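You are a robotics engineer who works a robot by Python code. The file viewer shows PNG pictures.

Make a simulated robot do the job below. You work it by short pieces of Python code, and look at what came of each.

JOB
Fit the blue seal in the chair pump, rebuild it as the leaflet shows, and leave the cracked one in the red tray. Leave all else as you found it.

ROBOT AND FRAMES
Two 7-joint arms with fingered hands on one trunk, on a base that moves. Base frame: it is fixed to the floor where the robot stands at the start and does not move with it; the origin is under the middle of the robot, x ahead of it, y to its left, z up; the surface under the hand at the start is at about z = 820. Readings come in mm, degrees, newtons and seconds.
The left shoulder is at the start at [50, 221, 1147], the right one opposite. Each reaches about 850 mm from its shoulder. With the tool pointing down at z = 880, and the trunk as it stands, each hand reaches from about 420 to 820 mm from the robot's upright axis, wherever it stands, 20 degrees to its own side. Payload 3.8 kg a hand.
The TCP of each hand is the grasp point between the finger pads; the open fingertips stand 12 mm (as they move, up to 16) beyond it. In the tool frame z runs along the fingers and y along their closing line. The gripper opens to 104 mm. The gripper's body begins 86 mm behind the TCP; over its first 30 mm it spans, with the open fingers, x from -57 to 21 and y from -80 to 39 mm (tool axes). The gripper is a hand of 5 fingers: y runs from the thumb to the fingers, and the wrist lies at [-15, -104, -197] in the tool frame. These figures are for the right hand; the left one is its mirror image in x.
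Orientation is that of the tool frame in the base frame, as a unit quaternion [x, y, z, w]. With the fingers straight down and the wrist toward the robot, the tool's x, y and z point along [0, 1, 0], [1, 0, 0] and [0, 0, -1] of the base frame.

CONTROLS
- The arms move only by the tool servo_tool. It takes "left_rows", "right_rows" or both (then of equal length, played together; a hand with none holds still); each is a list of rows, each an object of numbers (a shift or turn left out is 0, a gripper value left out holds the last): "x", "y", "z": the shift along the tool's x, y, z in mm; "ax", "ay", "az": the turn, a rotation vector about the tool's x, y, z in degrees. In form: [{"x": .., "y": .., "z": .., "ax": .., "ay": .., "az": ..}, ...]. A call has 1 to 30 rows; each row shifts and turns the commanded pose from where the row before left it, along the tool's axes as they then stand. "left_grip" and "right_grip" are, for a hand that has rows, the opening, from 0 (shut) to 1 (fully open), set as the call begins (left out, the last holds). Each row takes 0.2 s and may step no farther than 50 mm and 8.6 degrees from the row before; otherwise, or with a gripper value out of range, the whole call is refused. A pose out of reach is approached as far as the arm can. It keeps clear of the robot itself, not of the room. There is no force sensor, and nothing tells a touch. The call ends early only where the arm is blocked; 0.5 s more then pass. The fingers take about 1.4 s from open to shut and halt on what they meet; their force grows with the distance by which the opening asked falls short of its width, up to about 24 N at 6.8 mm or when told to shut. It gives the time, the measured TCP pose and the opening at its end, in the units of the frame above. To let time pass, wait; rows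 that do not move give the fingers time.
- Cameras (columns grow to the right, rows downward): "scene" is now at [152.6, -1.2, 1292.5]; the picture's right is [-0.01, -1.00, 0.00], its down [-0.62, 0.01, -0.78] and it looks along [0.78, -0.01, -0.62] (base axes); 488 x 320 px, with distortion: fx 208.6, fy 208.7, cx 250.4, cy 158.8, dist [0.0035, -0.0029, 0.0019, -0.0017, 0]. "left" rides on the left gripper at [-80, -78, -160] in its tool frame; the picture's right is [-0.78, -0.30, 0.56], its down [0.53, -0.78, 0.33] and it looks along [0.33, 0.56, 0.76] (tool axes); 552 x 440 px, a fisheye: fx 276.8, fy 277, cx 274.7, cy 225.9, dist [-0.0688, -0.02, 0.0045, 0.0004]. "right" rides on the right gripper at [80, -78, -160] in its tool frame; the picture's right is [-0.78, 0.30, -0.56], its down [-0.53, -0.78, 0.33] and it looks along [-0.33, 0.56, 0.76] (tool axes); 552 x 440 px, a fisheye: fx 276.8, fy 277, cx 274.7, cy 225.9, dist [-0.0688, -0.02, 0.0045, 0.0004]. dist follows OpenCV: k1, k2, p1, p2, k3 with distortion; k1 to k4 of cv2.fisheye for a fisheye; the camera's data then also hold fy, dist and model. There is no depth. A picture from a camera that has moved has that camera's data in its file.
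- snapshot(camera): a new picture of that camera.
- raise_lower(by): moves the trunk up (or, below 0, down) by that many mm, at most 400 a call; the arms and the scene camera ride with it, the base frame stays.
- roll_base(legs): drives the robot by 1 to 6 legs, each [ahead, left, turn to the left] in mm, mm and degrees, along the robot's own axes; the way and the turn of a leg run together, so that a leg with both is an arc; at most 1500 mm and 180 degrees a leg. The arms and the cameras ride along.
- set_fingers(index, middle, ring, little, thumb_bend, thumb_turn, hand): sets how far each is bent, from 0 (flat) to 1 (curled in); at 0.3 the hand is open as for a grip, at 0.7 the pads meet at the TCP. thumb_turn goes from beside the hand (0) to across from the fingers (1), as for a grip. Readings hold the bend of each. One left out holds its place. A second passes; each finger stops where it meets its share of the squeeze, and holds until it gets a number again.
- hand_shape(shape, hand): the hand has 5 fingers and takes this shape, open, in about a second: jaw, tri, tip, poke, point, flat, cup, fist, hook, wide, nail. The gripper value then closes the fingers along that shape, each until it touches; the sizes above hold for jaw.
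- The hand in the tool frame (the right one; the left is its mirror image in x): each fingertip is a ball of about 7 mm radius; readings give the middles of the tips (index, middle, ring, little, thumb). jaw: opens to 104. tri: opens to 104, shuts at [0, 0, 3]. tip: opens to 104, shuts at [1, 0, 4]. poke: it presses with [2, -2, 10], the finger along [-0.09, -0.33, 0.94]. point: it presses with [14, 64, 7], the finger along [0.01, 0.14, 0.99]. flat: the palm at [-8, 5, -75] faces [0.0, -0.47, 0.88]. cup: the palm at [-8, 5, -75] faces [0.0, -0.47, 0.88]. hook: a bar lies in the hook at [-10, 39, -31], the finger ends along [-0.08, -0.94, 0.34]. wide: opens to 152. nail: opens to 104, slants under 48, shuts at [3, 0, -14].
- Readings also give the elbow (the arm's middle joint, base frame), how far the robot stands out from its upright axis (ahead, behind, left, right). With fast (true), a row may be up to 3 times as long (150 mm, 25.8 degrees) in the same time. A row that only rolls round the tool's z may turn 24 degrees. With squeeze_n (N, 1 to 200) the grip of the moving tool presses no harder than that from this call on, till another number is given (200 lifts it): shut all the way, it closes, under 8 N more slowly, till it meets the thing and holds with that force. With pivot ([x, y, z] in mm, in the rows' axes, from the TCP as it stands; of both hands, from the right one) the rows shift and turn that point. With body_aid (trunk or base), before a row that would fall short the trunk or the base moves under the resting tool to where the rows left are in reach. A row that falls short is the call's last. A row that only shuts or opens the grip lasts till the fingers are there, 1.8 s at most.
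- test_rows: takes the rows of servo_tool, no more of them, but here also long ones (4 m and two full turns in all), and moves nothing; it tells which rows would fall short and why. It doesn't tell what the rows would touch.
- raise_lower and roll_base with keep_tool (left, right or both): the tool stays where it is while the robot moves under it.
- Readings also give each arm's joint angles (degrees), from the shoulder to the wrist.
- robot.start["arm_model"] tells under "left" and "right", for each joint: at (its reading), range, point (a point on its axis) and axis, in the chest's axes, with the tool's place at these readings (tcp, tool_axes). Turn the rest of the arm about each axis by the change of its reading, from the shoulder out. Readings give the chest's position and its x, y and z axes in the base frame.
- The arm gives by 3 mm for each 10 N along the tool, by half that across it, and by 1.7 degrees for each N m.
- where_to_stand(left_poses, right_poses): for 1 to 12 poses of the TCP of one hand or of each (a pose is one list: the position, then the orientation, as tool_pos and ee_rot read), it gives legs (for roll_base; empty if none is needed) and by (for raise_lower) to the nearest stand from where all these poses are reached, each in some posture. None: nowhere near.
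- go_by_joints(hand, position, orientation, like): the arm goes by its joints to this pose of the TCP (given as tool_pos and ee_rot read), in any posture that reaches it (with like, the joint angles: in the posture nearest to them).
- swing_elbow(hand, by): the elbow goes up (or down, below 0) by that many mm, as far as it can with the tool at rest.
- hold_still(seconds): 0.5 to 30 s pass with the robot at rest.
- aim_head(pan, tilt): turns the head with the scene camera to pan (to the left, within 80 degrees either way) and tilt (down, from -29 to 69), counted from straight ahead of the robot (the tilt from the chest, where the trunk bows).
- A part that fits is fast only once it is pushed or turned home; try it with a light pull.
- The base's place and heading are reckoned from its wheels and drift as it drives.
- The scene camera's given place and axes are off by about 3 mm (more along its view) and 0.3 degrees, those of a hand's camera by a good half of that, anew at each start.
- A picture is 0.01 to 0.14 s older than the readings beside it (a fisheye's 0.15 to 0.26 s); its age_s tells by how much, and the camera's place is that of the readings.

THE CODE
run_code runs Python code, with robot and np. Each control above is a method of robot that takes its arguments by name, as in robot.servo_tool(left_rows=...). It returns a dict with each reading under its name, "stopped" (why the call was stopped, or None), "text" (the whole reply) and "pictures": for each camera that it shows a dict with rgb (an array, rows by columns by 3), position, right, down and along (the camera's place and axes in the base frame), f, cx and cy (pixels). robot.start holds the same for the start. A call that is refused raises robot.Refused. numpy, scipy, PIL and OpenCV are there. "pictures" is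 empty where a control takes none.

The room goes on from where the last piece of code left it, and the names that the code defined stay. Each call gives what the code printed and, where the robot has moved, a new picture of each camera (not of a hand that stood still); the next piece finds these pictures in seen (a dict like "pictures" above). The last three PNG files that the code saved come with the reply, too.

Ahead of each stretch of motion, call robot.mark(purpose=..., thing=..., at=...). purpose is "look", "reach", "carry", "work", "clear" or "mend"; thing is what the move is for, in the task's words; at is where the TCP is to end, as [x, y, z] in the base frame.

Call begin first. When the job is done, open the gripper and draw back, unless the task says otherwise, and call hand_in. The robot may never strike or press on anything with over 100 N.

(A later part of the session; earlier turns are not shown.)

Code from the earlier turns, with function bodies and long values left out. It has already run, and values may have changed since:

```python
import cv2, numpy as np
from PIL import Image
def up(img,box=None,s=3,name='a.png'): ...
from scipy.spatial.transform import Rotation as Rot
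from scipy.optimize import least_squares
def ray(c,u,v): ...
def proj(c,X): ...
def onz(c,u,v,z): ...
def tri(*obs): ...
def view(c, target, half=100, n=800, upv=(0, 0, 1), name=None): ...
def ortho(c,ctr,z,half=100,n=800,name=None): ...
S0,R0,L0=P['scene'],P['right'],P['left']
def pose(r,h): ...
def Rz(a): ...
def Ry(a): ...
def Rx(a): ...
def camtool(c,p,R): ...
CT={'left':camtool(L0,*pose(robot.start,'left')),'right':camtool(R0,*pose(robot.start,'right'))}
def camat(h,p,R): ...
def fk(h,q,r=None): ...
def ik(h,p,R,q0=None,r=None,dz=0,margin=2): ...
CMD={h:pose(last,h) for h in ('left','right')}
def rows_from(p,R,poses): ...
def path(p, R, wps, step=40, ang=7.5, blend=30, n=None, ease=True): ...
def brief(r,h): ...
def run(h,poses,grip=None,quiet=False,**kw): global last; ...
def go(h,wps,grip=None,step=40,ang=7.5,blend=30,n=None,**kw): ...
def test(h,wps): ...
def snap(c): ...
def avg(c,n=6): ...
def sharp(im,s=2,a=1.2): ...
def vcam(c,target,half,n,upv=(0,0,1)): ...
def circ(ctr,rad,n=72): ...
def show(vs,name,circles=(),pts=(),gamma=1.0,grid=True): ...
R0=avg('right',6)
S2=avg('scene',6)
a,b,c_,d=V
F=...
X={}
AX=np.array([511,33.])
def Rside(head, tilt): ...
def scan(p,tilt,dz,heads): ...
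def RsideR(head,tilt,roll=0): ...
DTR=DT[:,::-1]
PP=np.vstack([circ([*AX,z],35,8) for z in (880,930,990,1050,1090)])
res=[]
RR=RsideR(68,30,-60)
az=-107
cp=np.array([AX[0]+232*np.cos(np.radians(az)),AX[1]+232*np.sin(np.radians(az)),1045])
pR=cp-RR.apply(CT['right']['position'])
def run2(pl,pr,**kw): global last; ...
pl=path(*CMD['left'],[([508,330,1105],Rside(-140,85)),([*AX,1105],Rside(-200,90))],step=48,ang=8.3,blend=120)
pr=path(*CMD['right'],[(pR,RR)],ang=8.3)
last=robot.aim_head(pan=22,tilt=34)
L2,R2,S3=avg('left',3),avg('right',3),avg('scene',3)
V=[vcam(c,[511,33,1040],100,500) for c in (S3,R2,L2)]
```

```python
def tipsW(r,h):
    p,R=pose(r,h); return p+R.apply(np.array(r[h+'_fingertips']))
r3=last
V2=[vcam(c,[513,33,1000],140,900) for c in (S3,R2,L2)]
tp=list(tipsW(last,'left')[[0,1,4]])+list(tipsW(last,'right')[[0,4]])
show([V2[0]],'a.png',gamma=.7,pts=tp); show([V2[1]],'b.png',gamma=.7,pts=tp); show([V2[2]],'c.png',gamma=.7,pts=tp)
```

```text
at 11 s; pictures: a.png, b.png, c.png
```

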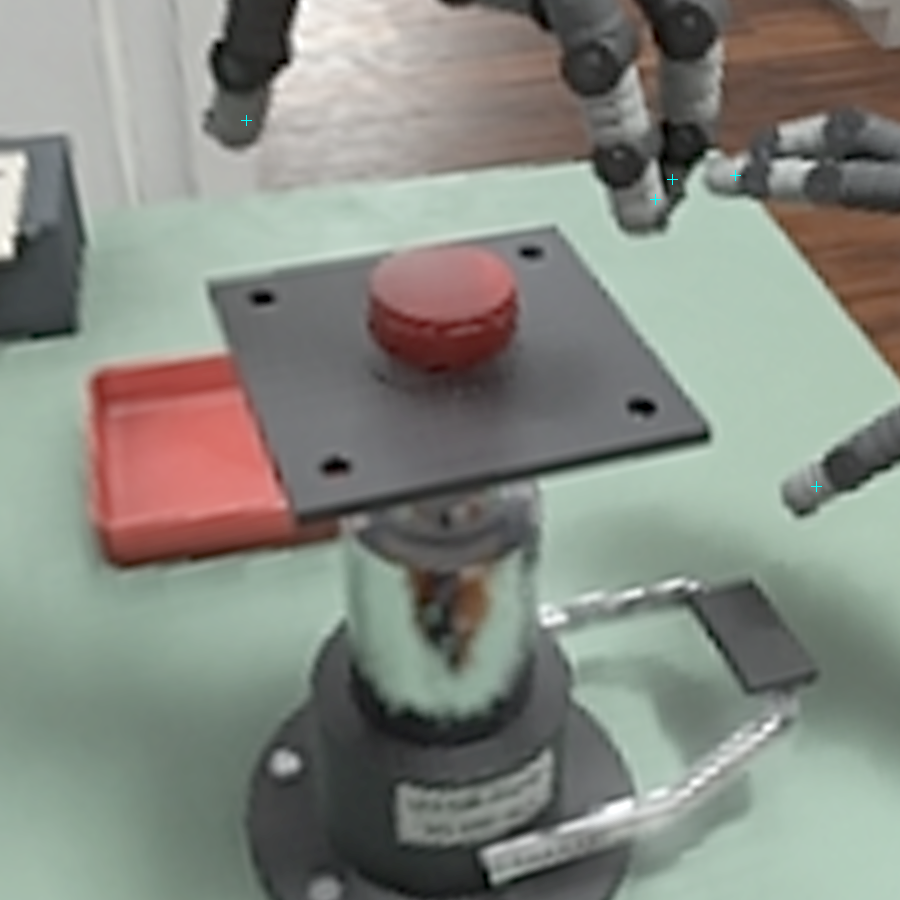

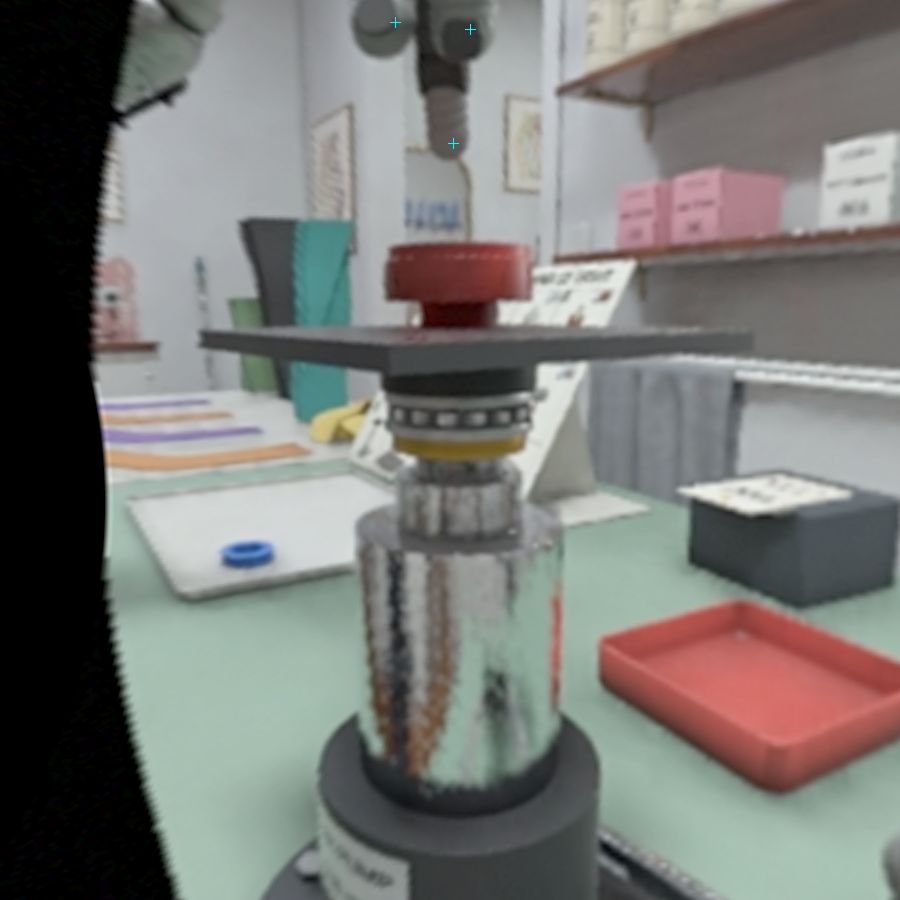

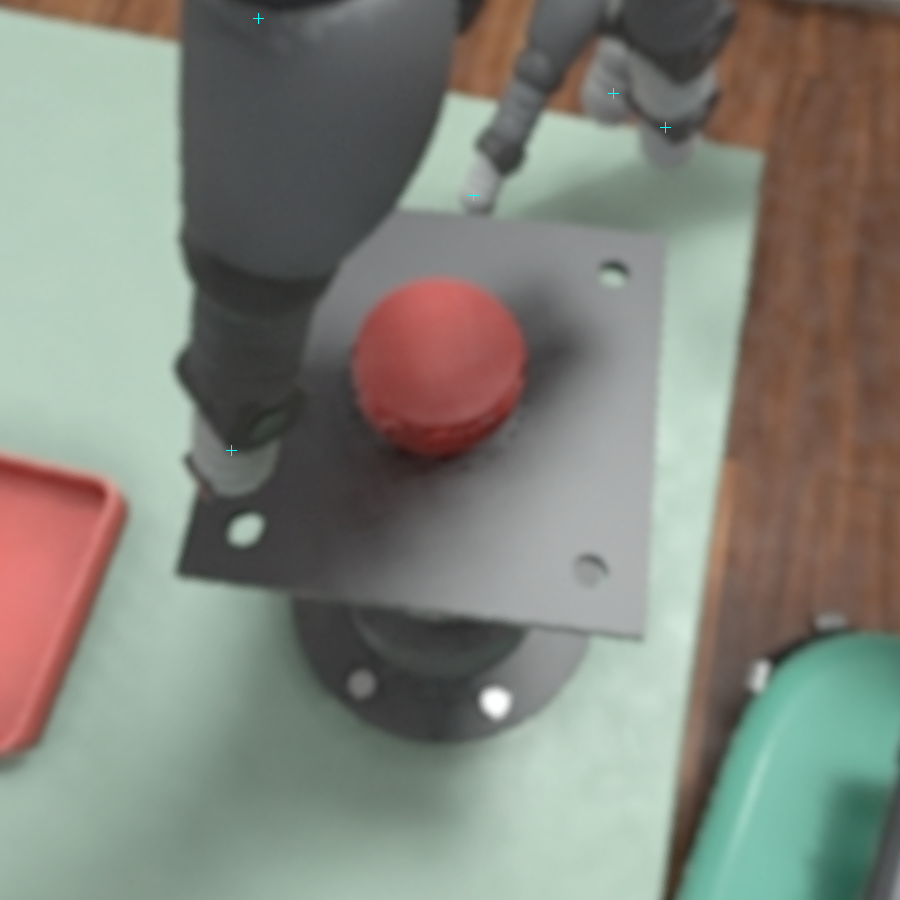

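```python
OBS=[]  # (camera kind, true camera dict, ray, point name, sigma mm)
def add(kind,c,v,name,u,w,sig=.6): OBS.append((kind,c,ray(v,u,w),name,sig))
kinds={id(a):('scene',S2),id(b):('right',R0),id(c_):('left',L0),id(d):('scene',S0)}
for k,o in F.items():
    for v,u,w in o: add(*kinds[id(v)],v,k,u,w,.9 if kinds[id(v)][0]=='scene' else .6)
for k,u,w in (('hFL',262,298),('hFR',531,252),('hNR',642,406),('hNL',336,465),('cFL',208,284),('cFR',554,226),('cNR',709,430),('cNL',297,514),('cap',443,284),('b1',285,763),('b2',324,889)): add('scene',S3,V2[0],k,u,w,.9)
for k,u,w in (('cNL',201,333),('cNR',391,347),('cFR',753,334),('cap',459,245)): add('right',R2,V2[1],k,u,w)
for k in X: print(k,proj(V2[2],X[k]))
for k,u,w in (('hNR',613,272),('hNL',590,569),('hFL',245,528),('cNR',667,235),('cNL',645,636),('cFL',177,571),('cap',440,352),('b1',496,702)): add('left',L2,V2[2],k,u,w)
FIX={'lth':tp[2],'lix':tp[0],'lmid':tp[1],'rix':tp[3],'rth':tp[4]}
add('scene',S3,V2[0],'lth',238,121,1.2); add('scene',S3,V2[0],'lix',640,205,1.2); add('scene',S3,V2[0],'rix',725,173,1.2); add('scene',S3,V2[0],'rth',803,492,1.2)
add('right',R2,V2[1],'lth',447,140,1.2); add('right',R2,V2[1],'lix',383,28,1.2); add('right',R2,V2[1],'lmid',463,31,1.2)
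add('left',L2,V2[2],'lth',234,457,1.2); add('left',L2,V2[2],'lix',668,140,1.2); add('left',L2,V2[2],'lmid',609,98,1.2); add('left',L2,V2[2],'rth',478,195,1.2)
KS=['scene','left','right']; ERR={k:np.zeros(6) for k in KS}
def cax(c): return np.c_[c['right'],c['down'],c['along']]
def fixc(c,kind,e=None):
    e=ERR[kind] if e is None else e; A=cax(c); o=dict(c); o['position']=c['position']+A@e[:3]
    B=A@Rot.from_rotvec(e[3:],degrees=True).as_matrix(); o['right'],o['down'],o['along']=B.T; return o
def bundle(verbose=True):
    names=sorted({o[3] for o in OBS if o[3] not in FIX})
    def f(x,det=False):
        E={k:x[6*i:6*i+6] for i,k in enumerate(KS)}; Pn={n:x[18+3*i:21+3*i] for i,n in enumerate(names)}; Pn.update(FIX); out=[]
        Rm={k:Rot.from_rotvec(E[k][3:],degrees=True).as_matrix() for k in KS}
        for kind,c,dv,n,sg in OBS:
            A=cax(c); o=c['position']+A@E[kind][:3]; dd=A@Rm[kind]@A.T@dv; dd/=np.linalg.norm(dd); D=Pn[n]-o
            out.append((D-dd*(D@dd))/sg)
        if det: return out
        pr=[E[k]/np.array([3,3,4.5,.3,.3,.3] if k=='scene' else [1.8,1.8,2.5,.2,.2,.2]) for k in KS]
        return np.concatenate(out+pr)
    x0=np.r_[np.concatenate([ERR[k] for k in KS]),np.concatenate([X.get(n,np.array([511,33,950.])) for n in names])]
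    s=least_squares(f,x0,loss='soft_l1',f_scale=2)
    for i,k in enumerate(KS): ERR[k]=s.x[6*i:6*i+6]; print(k,np.round(ERR[k],2).tolist())
    for i,n in enumerate(names): X[n]=s.x[18+3*i:21+3*i]
    if verbose:
        for n in names: print(n,X[n])
        print([(o[0][0],o[3],round(float(np.linalg.norm(r_)*o[4]),1)) for o,r_ in zip(OBS,f(s.x,True))])
bundle()
print('ctr',np.mean([X[k] for k in ('hNL','hNR','hFL','hFR')],0),np.mean([X[k] for k in ('cNL','cNR','cFL','cFR')],0))
```

```text
hNL [624.3 577.3]
hNR [621.7 275.3]
hFL [256.8 526. ]
hFR [323.7 240. ]
cap [452.5 351.8]
b1 [373.3 687.8]
b2 [498.8 704. ]
b3 [576.4 597.9]
cNR [673.7 241.2]
cNL [673.6 642.7]
cFL [191.  572.1]
cFR [286.  197.2]
scene [2.67, -2.07, -1.43, -0.23, 0.2, -0.11]
left [-2.75, -1.51, 2.74, -0.59, 0.24, -0.05]
right [2.07, 0.4, 1.46, -0.25, -0.03, 0.15]
b1 [472.5  83.3 904. ]
b2 [470.7  72.1 835.6]
b3 [457.9  11.5 835.6]
cFL [ 555.6  105.5 1035.1]
cFR [ 593.1   -6.9 1035.2]
cNL [ 443.1   68.8 1035.2]
cNR [ 480.   -43.7 1036. ]
cap [ 517.4   30.9 1060. ]
hFL [ 546.    87.8 1036.5]
hFR [ 573.8    2.3 1036.6]
hNL [ 461.4   59.4 1036.7]
hNR [ 489.4  -25.5 1036.3]
[('s', 'hNL', 0.8), ('l', 'hNL', 0.4), ('s', 'hNL', 0.4), ('s', 'hNR', 0.1), ('r', 'hNR', 0.5), ('l', 'hNR', 0.1), ('s', 'hNR', 0.3), ('s', 'hFL', 0.3), ('r', 'hFL', 0.2), ('l', 'hFL', 0.6), ('s', 'hFL', 0.4), ('s', 'hFR', 0.2), ('r', 'hFR', 0.1), ('l', 'hFR', 0.3), ('s', 'hFR', 0.3), ('s', 'cap', 0.1), ('r', 'cap', 0.6), ('l', 'cap', 0.1), ('s', 'cap', 0.1), ('s', 'b1', 3.0), ('l', 'b1', 25.5), ('s', 'b1', 6.0), ('s', 'b2', 0.0), ('r', 'b2', 0.2), ('l', 'b2', 0.4), ('s', 'b2', 0.7), ('s', 'b3', 0.4), ('r', 'b3', 0.2), ('l', 'b3', 0.6), ('s', 'b3', 1.1), ('s', 'cNR', 0.1), ('r', 'cNR', 1.3), ('l', 'cNR', 0.3), ('s', 'cNR', 0.8), ('s',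 'cNL', 1.2), ('l', 'cNL', 0.6), ('s', 'cNL', 0.5), ('s', 'cFL', 1.1), ('r', 'cFL', 0.3), ('l', 'cFL', 1.2), ('s', 'cFL', 0.1), ('s', 'cFR', 1.5), ('r', 'cFR', 0.4), ('l', 'cFR', 0.9), ('s', 'cFR', 0.2), ('s', 'hFL', 0.1), ('s', 'hFR', 0.4), ('s', 'hNR', 0.4), ('s', 'hNL', 0.2), ('s', 'cFL', 0.6), ('s', 'cFR', 0.6), ('s', 'cNR', 0.8), ('s', 'cNL', 0.1), ('s', 'cap', 0.6), ('s', 'b1', 1.6), ('s', 'b2', 0.7), ('r', 'cNL', 0.3), ('r', 'cNR', 0.3), ('r', 'cFR', 0.5), ('r', 'cap', 1.2), ('l', 'hNR', 0.5), ('l', 'hNL', 0.3), ('l', 'hFL', 0.5), ('l', 'cNR', 0.8), ('l', 'cNL', 0.3), ('l', 'cFL', 0.7), ('l', 'cap', 0.4), ('l', 'b1', 1.4), ('s', 'lth', 2.0), ('s', 'lix', 0.4), ('s', 'rix', 2.5), ('s', 'rth', 0.5), ('r', 'lth', 0.9), ('r', 'lix', 1.6), ('r', 'lmid', 1.7), ('l', 'lth', 1.1), ('l', 'lix', 1.6), ('l', 'lmid', 2.2), ('l', 'rth', 0.3)]
ctr [ 517.6   31.  1036.5] [ 518.    30.9 1035.4]
at 11 s; pictures: none, as the robot has not moved
```

```python
OBS=[o for o in OBS if not (o[1] is L2 and o[3]=='b1')]
add('left',L2,V2[2],'b2',496,702); add('left',L2,V2[2],'b1',361,684)
bundle(False)
for k in X: print(k,X[k])
print('ctr',np.mean([X[k] for k in ('hNL','hNR','hFL','hFR')],0),np.mean([X[k] for k in ('cNL','cNR','cFL','cFR')],0))
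AX=np.mean([X[k] for k in ('hNL','hNR','hFL','hFR','cap')],0)[:2]; print(AX)
def shot(c,n=3): return fixc(avg(c,n),c)
def elev(c,ax=None,z0=870,z1=1080,half=70,s=5,name=None,gamma=.7,off=0):
    # picture mapped on the upright plane through the axis, with a mm scale
    ax=AX if ax is None else np.array(ax[:2]); v=ax-c['position'][:2]; v=v/np.linalg.norm(v); rt=np.array([v[1],-v[0]])
    U,Z=np.meshgrid(np.arange(-half*s,half*s+1)/s,np.arange(z1*s,z0*s-1,-1)/s)
    Xw=np.stack([ax[0]-off*v[0]+U*rt[0],ax[1]-off*v[1]+U*rt[1],Z],-1); m=proj(c,Xw).astype(np.float32)
    im=cv2.remap(c['rgb'],m[...,0],m[...,1],cv2.INTER_CUBIC); im=(255*(im/255.)**gamma).astype(np.uint8)
    for z in range(int(np.ceil(z0/10)*10),int(z1)+1,10):
        y=int((z1-z)*s); cv2.line(im,(0,y),(14,y),(255,255,0),1); cv2.putText(im,str(z),(16,y+4),0,.4,(255,255,0),1)
        cv2.line(im,(half*s-3,y),(half*s+3,y),(0,255,255),1); cv2.line(im,(half*s,y-3),(half*s,y+3),(0,255,255),1)
    for u in range(-half//10*10,half+1,10): cv2.line(im,((u+half)*s,0),((u+half)*s,10),(255,255,0),1)
    if name: Image.fromarray(im).save(name)
    return im
R2f=fixc(R2,'right'); print(R2f['position'])
elev(R2f,name='a.png')
```

```text
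scene [2.31, -1.33, -1.0, -0.12, 0.27, -0.12]
left [-1.95, -0.68, 2.8, -0.37, 0.03, -0.1]
right [1.63, 0.69, 1.54, -0.12, 0.1, 0.19]
hNL [ 461.4   59.3 1036.7]
hNR [ 489.4  -25.5 1036.3]
hFL [ 545.9   87.6 1036.7]
hFR [ 573.9    2.2 1036.8]
cap [ 517.4   30.8 1060.1]
b1 [531.4  91.4 833.5]
b2 [472.   72.2 834.5]
b3 [459.   11.6 834.8]
cNR [ 480.1  -43.7 1036. ]
cNL [ 443.2   68.7 1035.2]
cFL [ 555.5  105.2 1035.3]
cFR [ 593.2   -7.  1035.4]
ctr [ 517.7   30.9 1036.6] [ 518.    30.8 1035.5]
[517.6  30.9]
[ 446.7 -189.4 1043.7]
at 11 s; pictures: a.png
```

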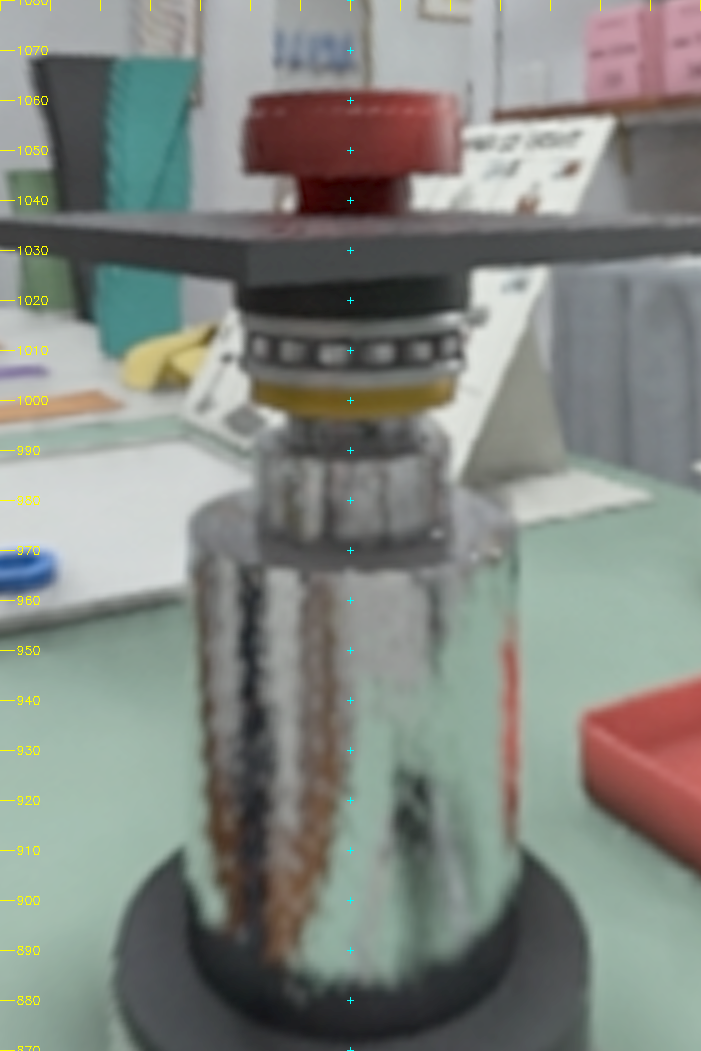

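```python
AX=np.array([518.0,30.8])
robot.mark(purpose="reach",thing="red cap of the chair pump",at=[518,31,1060])
go('left',[([*AX,1085],Rside(-205,90)),([*AX,1060.5],Rside(-205,90))],grip=.68,step=18,blend=10)
def grip(h,g,**kw):
    r=run(h,[CMD[h]],grip=g,**kw); print(' tips',r[h+'_fingertips'],r[h+'_bend']); print(' tipsW',tipsW(r,h)[[0,1,4]].round(1).tolist()); return r
print(tipsW(last,'left'))
grip('left',0)
c=shot('right'); elev(c,z0=980,z1=1110,name='a.png')
```

```text
left t 12.1 stop None pos [ 519.5   31.9 1059.6] err [ 1.5  1.1 -0.9] roterr [ 0.2 -0.   0.2] w 70.0 q [86.9, 17.1, -48.5, 68.2, 99.5, -105.1, -60.5]
[[ 493.6   -1.3 1055.5]
 [ 510.   -10.7 1055.4]
 [ 544.3   27.6 1114.9]
 [ 556.2   23.9 1121. ]
 [ 536.3   69.5 1056.5]]
left t 14.4 stop None pos [ 518.2   31.5 1060.5] err [0.2 0.7 0. ] roterr [ 0.1 -0.1  0.2] w 30.9 q [86.9, 17.0, -48.5, 68.1, 99.6, -105.1, -60.5]
 tips [[-9.6, 23.4, 4.2], [9.1, 21.5, 3.5], [24.6, -6.6, -60.5], [35.9, -7.8, -66.3], [-0.4, -25.4, 2.8]] [0.57, 0.59, 0.98, 0.99, 0.57, 1.0]
 tipsW [[499.7, 14.3, 1056.2], [517.4, 8.2, 1057.0], [528.5, 54.7, 1057.8]]
at 14 s; pictures: scene, left, a.png
```

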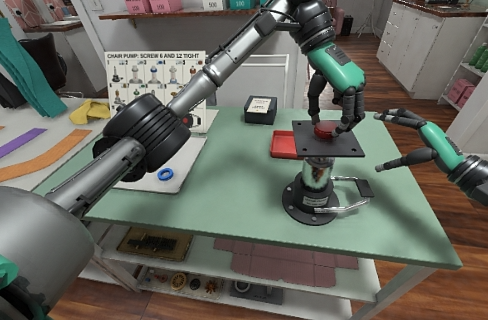

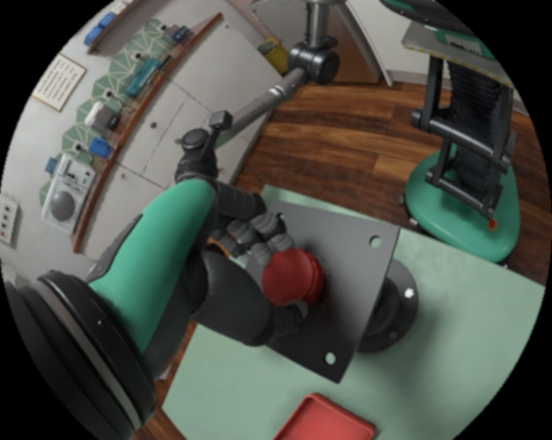

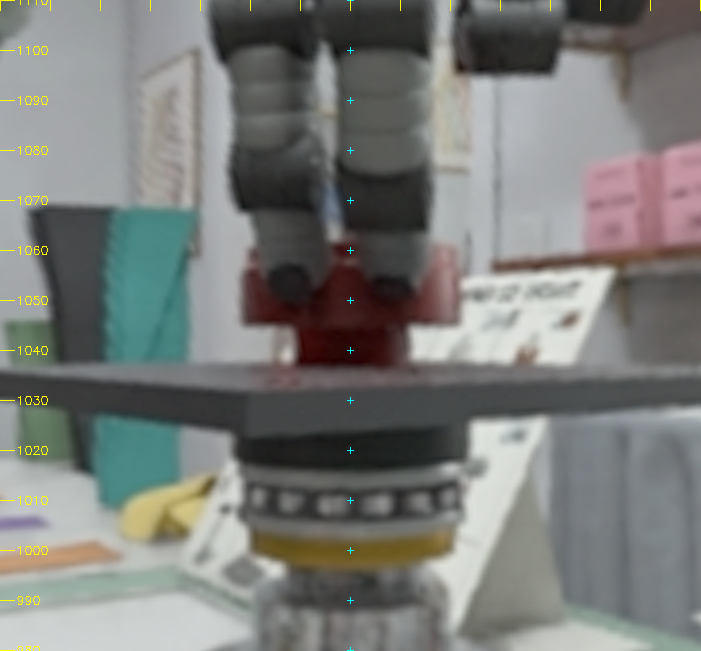

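```python
def turn(h0,h1,z0,z1,tilt=90,ax=None,off=(0,0,0),step=15,hand='left'):
    ax=AX if ax is None else ax; n=int(np.ceil(abs(h1-h0)/step))+1
    w=np.ones(n); w[0]=w[-1]=.5; ts=np.cumsum(w)/w.sum(); out=[]
    for t in ts:
        R=Rside(h0+(h1-h0)*t,tilt); out.append((np.array([ax[0],ax[1],z0+(z1-z0)*t])-R.apply(off),R))
    return out
La=shot('left',4); ra=last
robot.mark(purpose="work",thing="red cap of the chair pump",at=[518,31,1061])
run('left',turn(-205,-85,1060.5,1060.5,step=14))
print(last['left_fingertips'])
Lb=shot('left',4); c=shot('right'); elev(c,z0=980,z1=1110,name='a.png')
up(np.hstack([sharp(La['rgb'])[230:330,245:345],sharp(Lb['rgb'])[230:330,245:345]]),None,7,'b.png')
```

```text
left t 16.8 stop None pos [ 519.2   34.3 1062.1] err [1.2 3.5 1.6] roterr [ 0.  -0.2  0.3] w 29.6 q [89.5, 25.3, -62.0, 105.9, 50.2, -106.5, 69.3]
[[-8.4, 22.4, 4.3], [8.6, 21.1, 2.2], [24.6, -5.2, -64.4], [36.8, -5.5, -70.8], [1.3, -25.7, 2.7]]
at 17 s; pictures: scene, left, a.png, b.png
```

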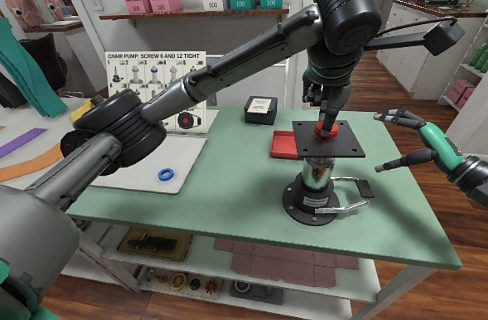

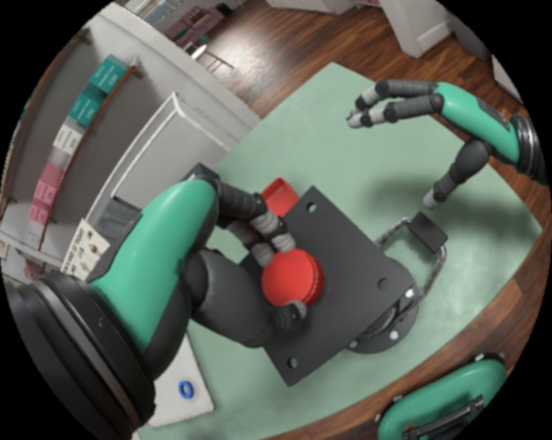

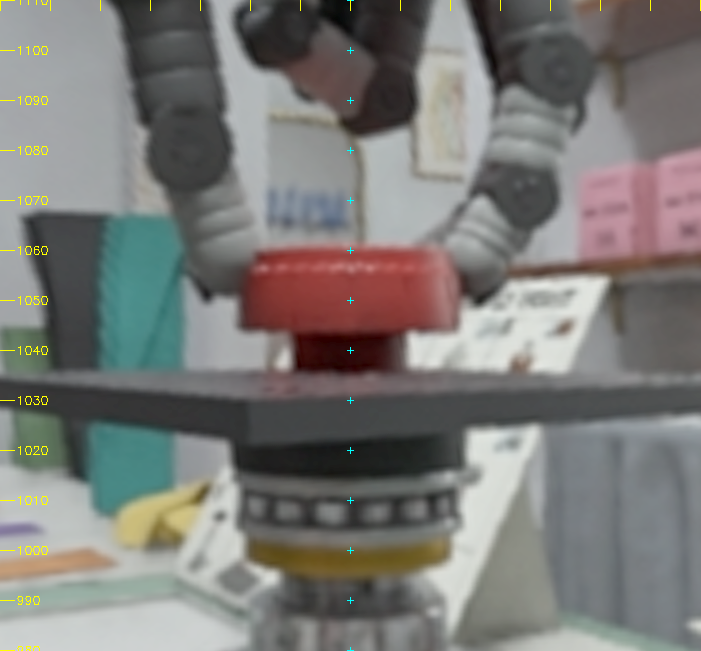

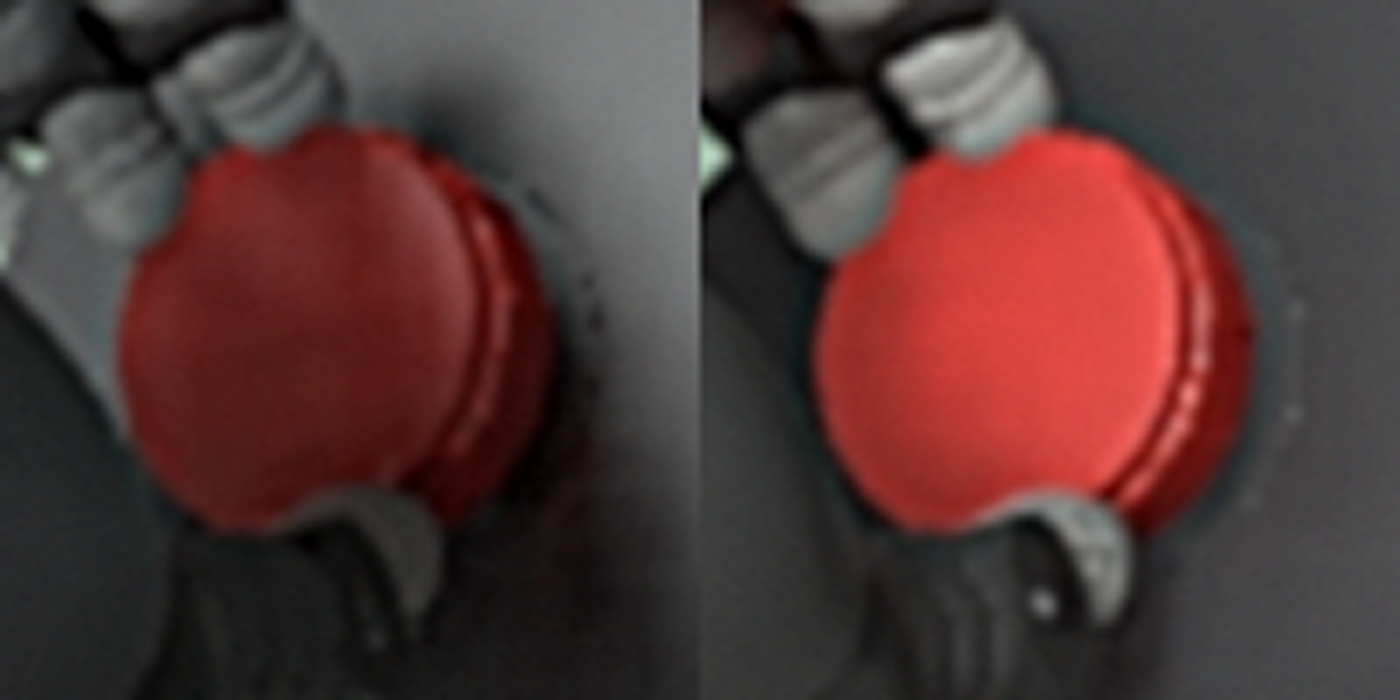

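```python
Rraw=c
grip('left',.52)
run('left',turn(-85,-212,1060.5,1058,step=22))
grip('left',0)
robot.mark(purpose="work",thing="red cap of the chair pump",at=[518,31,1059])
run('left',turn(-212,-85,1058,1059.5,step=14))
print(last['left_fingertips'])
c=shot('right'); 
def shiftR(c,ref=None,box=(120,20,330,330)):
    ref=ref or R2f; x0,y0,x1,y1=box
    g=lambda q:cv2.cvtColor(q['rgb'],cv2.COLOR_RGB2GRAY).astype(np.float32)[y0:y1,x0:x1]
    return cv2.phaseCorrelate(g(ref),g(c))[0]
print(shiftR(Rraw),shiftR(c),Rraw['position'],c['position'],R2f['position'])
def fixR(c):
    o=dict(R2f); o['rgb']=c['rgb']; return o
Image.fromarray(np.hstack([elev(fixR(q),z0=990,z1=1090,half=45) for q in (R2f,Rraw,c)])).save('a.png')
```

```text
left t 18.5 stop None pos [ 519.3   31.  1060.4] err [ 1.3  0.2 -0.1] roterr [0.  0.  0.1] w 55.0 q [89.5, 25.1, -62.1, 105.8, 50.2, -106.4, 69.4]
 tips [[-9.5, 34.2, 4.7], [8.7, 35.3, 4.5], [25.0, -7.0, -55.8], [36.5, -7.3, -62.5], [0.5, -35.8, 3.4]] [0.49, 0.49, 0.95, 0.97, 0.49, 1.0]
 tipsW [[554.2, 24.6, 1055.7], [553.7, 42.8, 1055.9], [483.6, 28.3, 1057.0]]
left t 20.4 stop None pos [ 517.6   30.7 1058.3] err [-0.4 -0.1  0.3] roterr [-0.1  0.  -0.3] w 55.0 q [88.7, 15.5, -51.2, 63.9, 102.3, -107.6, -68.2]
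left t 21.7 stop None pos [ 518.1   30.5 1058.4] err [ 0.1 -0.3  0.4] roterr [0.  0.1 0.1] w 35.5 q [88.8, 15.4, -51.2, 63.8, 102.2, -107.5, -68.0]
 tips [[-8.1, 23.7, 3.2], [9.0, 23.9, 3.8], [24.9, -7.2, -58.0], [35.8, -8.0, -62.9], [-0.4, -27.9, 3.0]] [0.57, 0.57, 0.96, 0.97, 0.55, 1.0]
 tipsW [[498.7, 14.7, 1055.2], [513.1, 5.5, 1054.6], [532.5, 54.4, 1055.4]]
left t 24.4 stop None pos [ 518.2   31.9 1059.6] err [0.2 1.1 0.1] roterr [0.  0.  0.1] w 30.8 q [90.9, 26.1, -63.7, 106.2, 51.6, -105.2, 70.4]
[[-9.0, 22.4, 3.7], [9.1, 23.1, 4.1], [24.8, -4.9, -64.6], [36.1, -5.5, -70.7], [0.9, -27.1, 3.6]]
(0.1471762362354383, -0.04270166190210034) (0.03800894795662657, -0.08900571900107934) [ 445.7 -189.  1042. ] [ 446.2 -188.4 1042.8] [ 446.7 -189.4 1043.7]
at 24 s; pictures: scene, a.png
```

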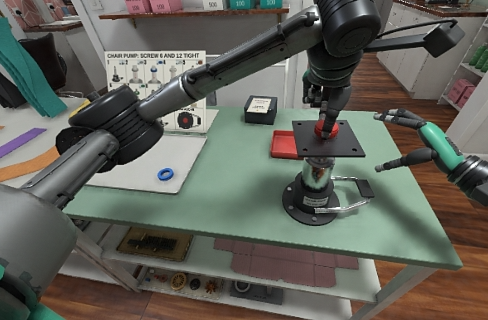

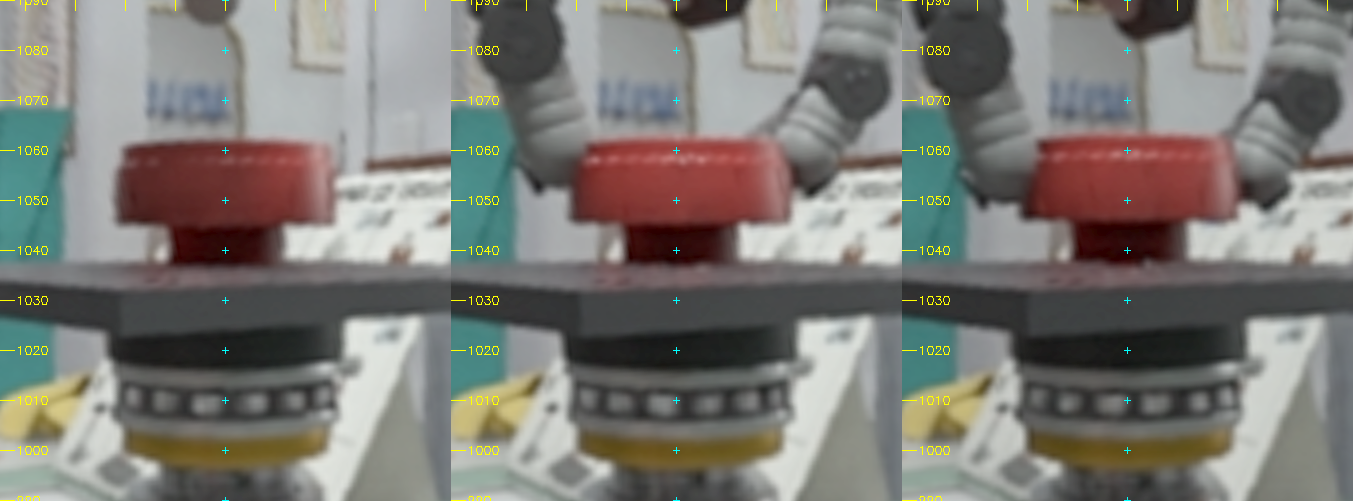

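```python
grip('left',.52)
run('left',turn(-85,-212,1059.5,1058.5,step=22))
grip('left',0)
run('left',turn(-212,-85,1058.5,1060,step=14))
c1=fixR(shot('right'))
go('left',[([*AX,1064],Rside(-85,90))],n=2); print(last['left_fingertips'])
c2=fixR(shot('right'))
Image.fromarray(np.hstack([elev(q,z0=990,z1=1090,half=45) for q in (R2f,c1,c2)])).save('a.png')
```

```text
left t 26.1 stop None pos [ 518.1   31.2 1059.3] err [ 0.1  0.4 -0.2] roterr [ 0.   0.  -0.1] w 54.3 q [90.9, 25.8, -63.7, 106.0, 51.6, -105.3, 70.3]
 tips [[-9.5, 34.0, 4.1], [8.1, 33.8, 4.4], [25.1, -6.9, -55.8], [37.2, -7.0, -63.0], [0.4, -34.0, 2.3]] [0.49, 0.49, 0.95, 0.97, 0.49, 1.0]
 tipsW [[552.8, 24.7, 1055.2], [551.1, 42.2, 1054.9], [484.2, 28.7, 1057.0]]
left t 28.0 stop None pos [ 519.3   30.9 1058.2] err [ 1.3  0.1 -0.3] roterr [-0.2  0.2 -0.3] w 53.9 q [89.6, 16.0, -52.8, 63.3, 103.9, -106.9, -68.7]
left t 29.5 stop None pos [ 519.    30.5 1058.4] err [ 1.  -0.3 -0.1] roterr [-0.1  0.1 -0. ] w 32.4 q [89.6, 16.0, -52.8, 63.5, 103.8, -106.7, -68.4]
 tips [[-8.9, 24.0, 3.6], [8.7, 23.4, 4.3], [24.9, -7.4, -59.8], [35.7, -7.4, -65.6], [0.0, -26.5, 3.4]] [0.57, 0.58, 0.98, 1.0, 0.57, 1.0]
 tipsW [[498.7, 14.9, 1054.9], [513.9, 6.0, 1054.1], [533.1, 53.0, 1054.9]]
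left t 32.1 stop None pos [ 517.7   33.4 1060. ] err [-0.3  2.6  0. ] roterr [-0.3  0.2  0.3] w 30.0 q [91.2, 26.4, -64.3, 106.1, 52.1, -104.7, 70.7]
left t 32.7 stop None pos [ 517.7   33.8 1060.5] err [-0.3  3.  -3.5] roterr [-0.   0.3  0.1] w 30.1 q [91.3, 26.2, -64.3, 105.9, 52.3, -105.0, 70.6]
[[-8.0, 22.3, 3.8], [9.4, 22.2, 3.8], [25.0, -5.3, -64.4], [36.5, -6.6, -71.5], [1.6, -26.6, 3.1]]
at 33 s; pictures: scene, a.png
```

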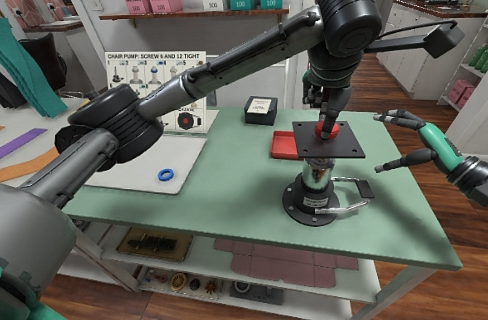

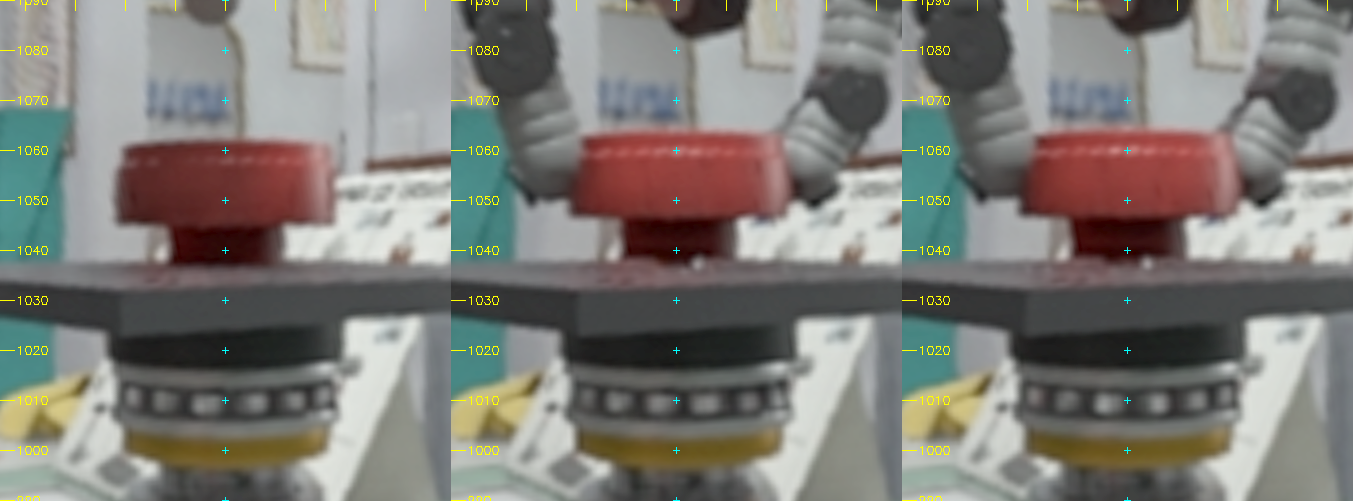

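```python
AX=np.array([517.5,31.5])
zc=1059.0; total=374
for k in range(2):
    run('left',[(np.array([*AX,zc+1.5]),Rside(-85,90))],grip=.52,quiet=True)
    run('left',turn(-85,-212,zc+1.5,zc,step=22),quiet=True)
    run('left',[CMD['left']],grip=0,quiet=True)
    run('left',turn(-212,-85,zc,zc+4,step=14)); total+=127; zc+=.7
    if last['left_tool_pos'][2]-CMD['left'][0][2]>-1.5: break
print(total,last['left_fingertips'])
c2=fixR(shot('right'))
Image.fromarray(np.hstack([elev(q,z0=990,z1=1090,half=45) for q in (R2f,c1,c2)])).save('a.png')
```

```text
left t 39.5 stop None pos [ 517.9   30.  1060.8] err [ 0.4 -1.5 -2.2] roterr [-0.2  0.1  0.1] w 30.8 q [92.9, 26.8, -65.7, 106.0, 53.5, -103.9, 71.4]
left t 46.2 stop None pos [ 517.2   31.8 1062.4] err [-0.3  0.3 -1.3] roterr [-0.1  0.2 -0.1] w 29.5 q [94.5, 27.3, -66.9, 106.0, 55.1, -103.2, 71.8]
628 [[-9.2, 24.4, 4.3], [8.8, 22.3, 4.1], [24.8, -4.5, -65.4], [37.7, -5.3, -71.2], [-0.6, -25.8, 3.0]]
at 46 s; pictures: scene, left, a.png
```

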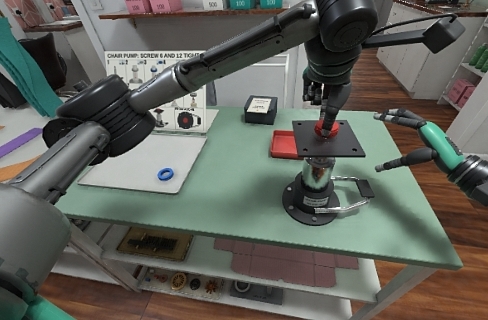

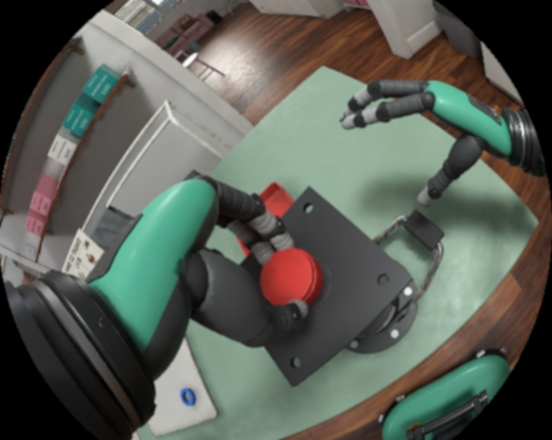

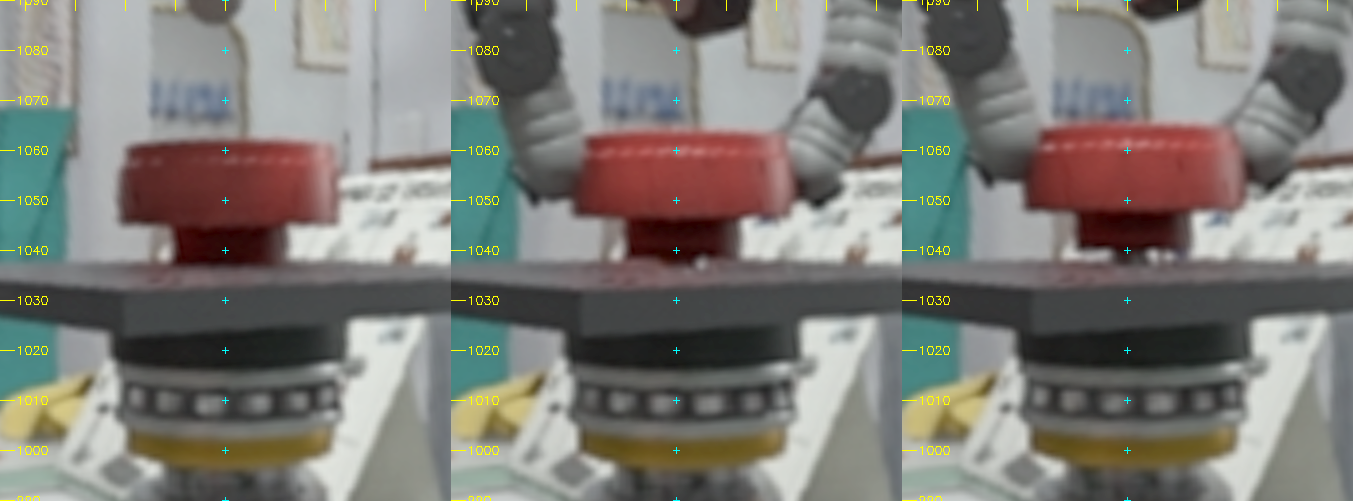

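```python
def capz(c):
    im=elev(c,z0=1030,z1=1110,half=8,gamma=1).astype(float)[:,55:75].mean(1); red=(im[:,0]>1.7*im[:,1])&(im[:,0]>60)
    idx=np.where(red)[0]; return 1110-idx.min()/5
print(capz(R2f),capz(c1),capz(c2))
def capstroke():
    global zc,total
    run('left',[(np.array([*AX,zc+1.5]),Rside(-85,90))],grip=.52,quiet=True)
    run('left',turn(-85,-212,zc+1.5,zc,step=22),quiet=True)
    run('left',[CMD['left']],grip=0,quiet=True)
    run('left',turn(-212,-85,zc,zc+4,step=14)); total+=127; zc+=.7
    c=fixR(shot('right')); print(total,capz(c)-capz(R2f),total/180); return c
c3=capstroke()
Image.fromarray(np.hstack([elev(q,z0=990,z1=1090,half=45) for q in (R2f,c2,c3)])).save('a.png')
```

```text
1061.6 1063.6 1065.0
left t 52.9 stop None pos [ 519.1   31.8 1064.9] err [1.6 0.3 0.5] roterr [ 0.2 -0.2 -0.1] w 30.2 q [95.0, 27.4, -67.9, 105.8, 55.3, -102.6, 72.2]
755 3.6000000000001364 4.194444444444445
at 53 s; pictures: scene, a.png
```

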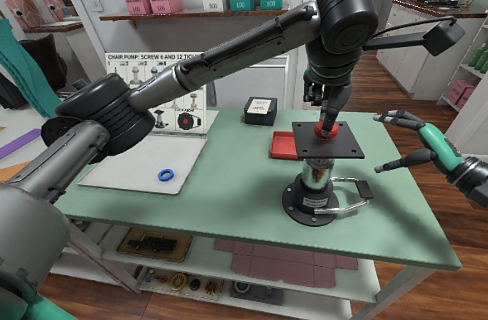

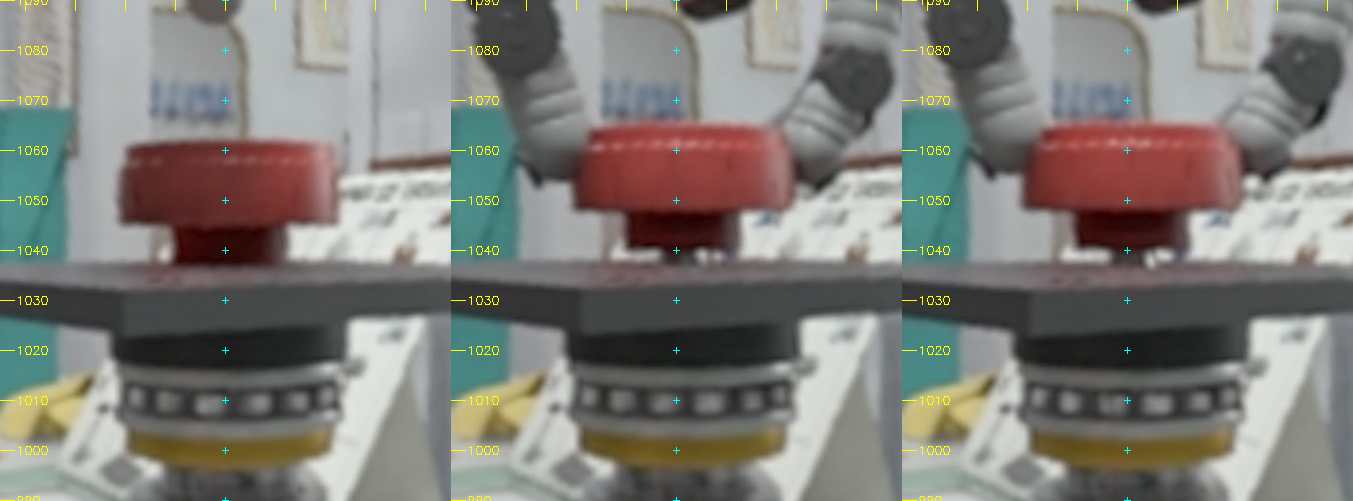

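```python
robot.mark(purpose="carry",thing="red cap of the chair pump",at=[517.5,31.5,1072])
go('left',[([*AX,1072],Rside(-85,90))],n=3); print(last['left_fingertips'])
c4=fixR(shot('right')); print(capz(c4)-capz(R2f))
Image.fromarray(np.hstack([elev(q,z0=990,z1=1090,half=45) for q in (c3,c4)])).save('a.png')
```

```text
left t 54.0 stop None pos [ 518.6   31.9 1074.1] err [1.1 0.4 2.1] roterr [ 0.1 -0.1 -0.1] w 9.7 q [95.9, 27.0, -67.2, 105.0, 56.0, -103.3, 71.5]
[[-8.0, 10.1, 2.4], [9.9, 9.9, 2.0], [25.1, -7.1, -56.6], [35.8, -8.0, -63.5], [-0.8, -7.9, 0.4]]
12.600000000000136
at 54 s; pictures: scene, left, a.png
```

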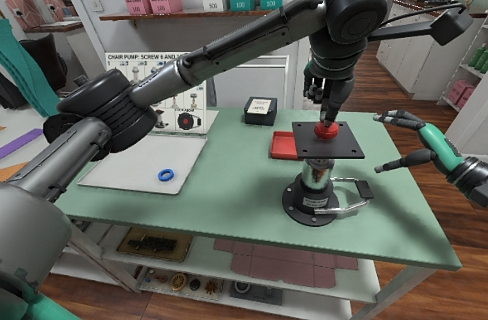

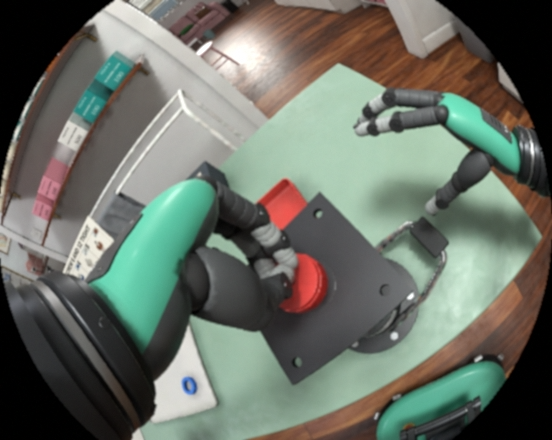

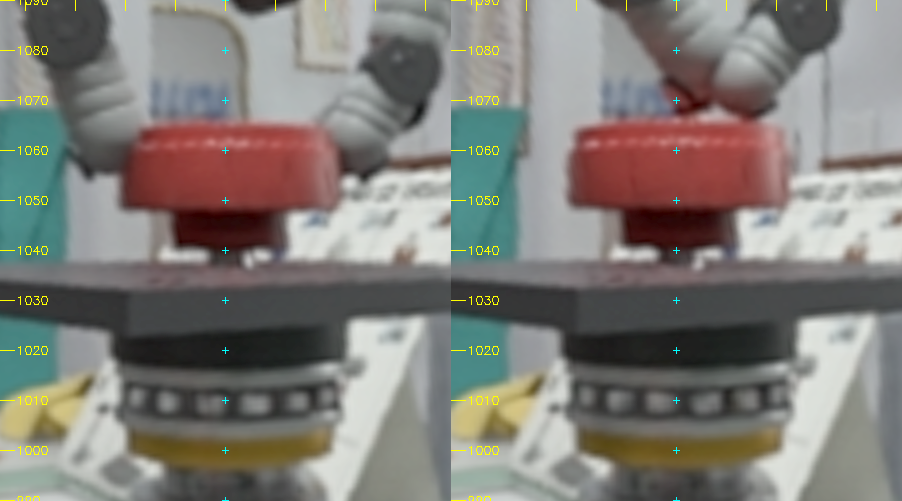

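```python
robot.mark(purpose="mend",thing="red cap of the chair pump",at=[517.5,31.5,1056])
run('left',[(np.array([*AX,1076]),Rside(-85,90))],grip=.55,quiet=True)
run('left',[CMD['left']],grip=.55)
go('left',[([*AX,1056],Rside(-85,90))],n=3)
grip('left',0)
c3=fixR(shot('right'))
go('left',[([*AX,1060.5],Rside(-85,90))],n=2); print(last['left_fingertips'])
c4=fixR(shot('right')); print(capz(c3)-capz(R2f),capz(c4)-capz(R2f))
Image.fromarray(np.hstack([elev(q,z0=990,z1=1090,half=45) for q in (c3,c4)])).save('a.png')
```

```text
left t 55.3 stop None pos [ 518.5   31.1 1079. ] err [ 1.  -0.4  3. ] roterr [ 0.2  0.  -0.1] w 56.6 q [96.2, 26.8, -66.9, 104.7, 56.2, -103.6, 71.3]
left t 56.4 stop None pos [ 519.2   29.9 1058. ] err [ 1.7 -1.6  2. ] roterr [ 0.2  0.  -0.1] w 56.6 q [94.2, 27.5, -68.0, 106.1, 54.5, -102.3, 72.2]
left t 58.4 stop None pos [ 519.7   29.5 1057.9] err [ 2.2 -2.   1.9] roterr [ 0.2  0.  -0.1] w 33.1 q [94.1, 27.5, -68.1, 106.1, 54.5, -102.3, 72.2]
 tips [[-9.4, 22.9, 3.7], [9.3, 24.6, 4.0], [24.6, -6.6, -63.2], [36.5, -7.0, -69.0], [-0.3, -27.6, 2.8]] [0.58, 0.57, 1.0, 1.0, 0.55, 1.0]
 tipsW [[543.3, 22.1, 1054.2], [543.4, 40.9, 1053.9], [492.2, 26.8, 1055.1]]
left t 59.1 stop None pos [ 519.2   30.7 1058.4] err [ 1.7 -0.8 -2.1] roterr [ 0.3  0.2 -0.1] w 30.3 q [94.3, 27.3, -67.9, 106.0, 54.7, -102.6, 72.2]
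[[-9.4, 22.9, 3.7], [8.8, 21.7, 3.3], [24.9, -5.7, -64.8], [36.8, -6.1, -70.1], [-1.0, -26.8, 3.1]]
3.6000000000001364 4.0
at 59 s; pictures: scene, left, a.png
```

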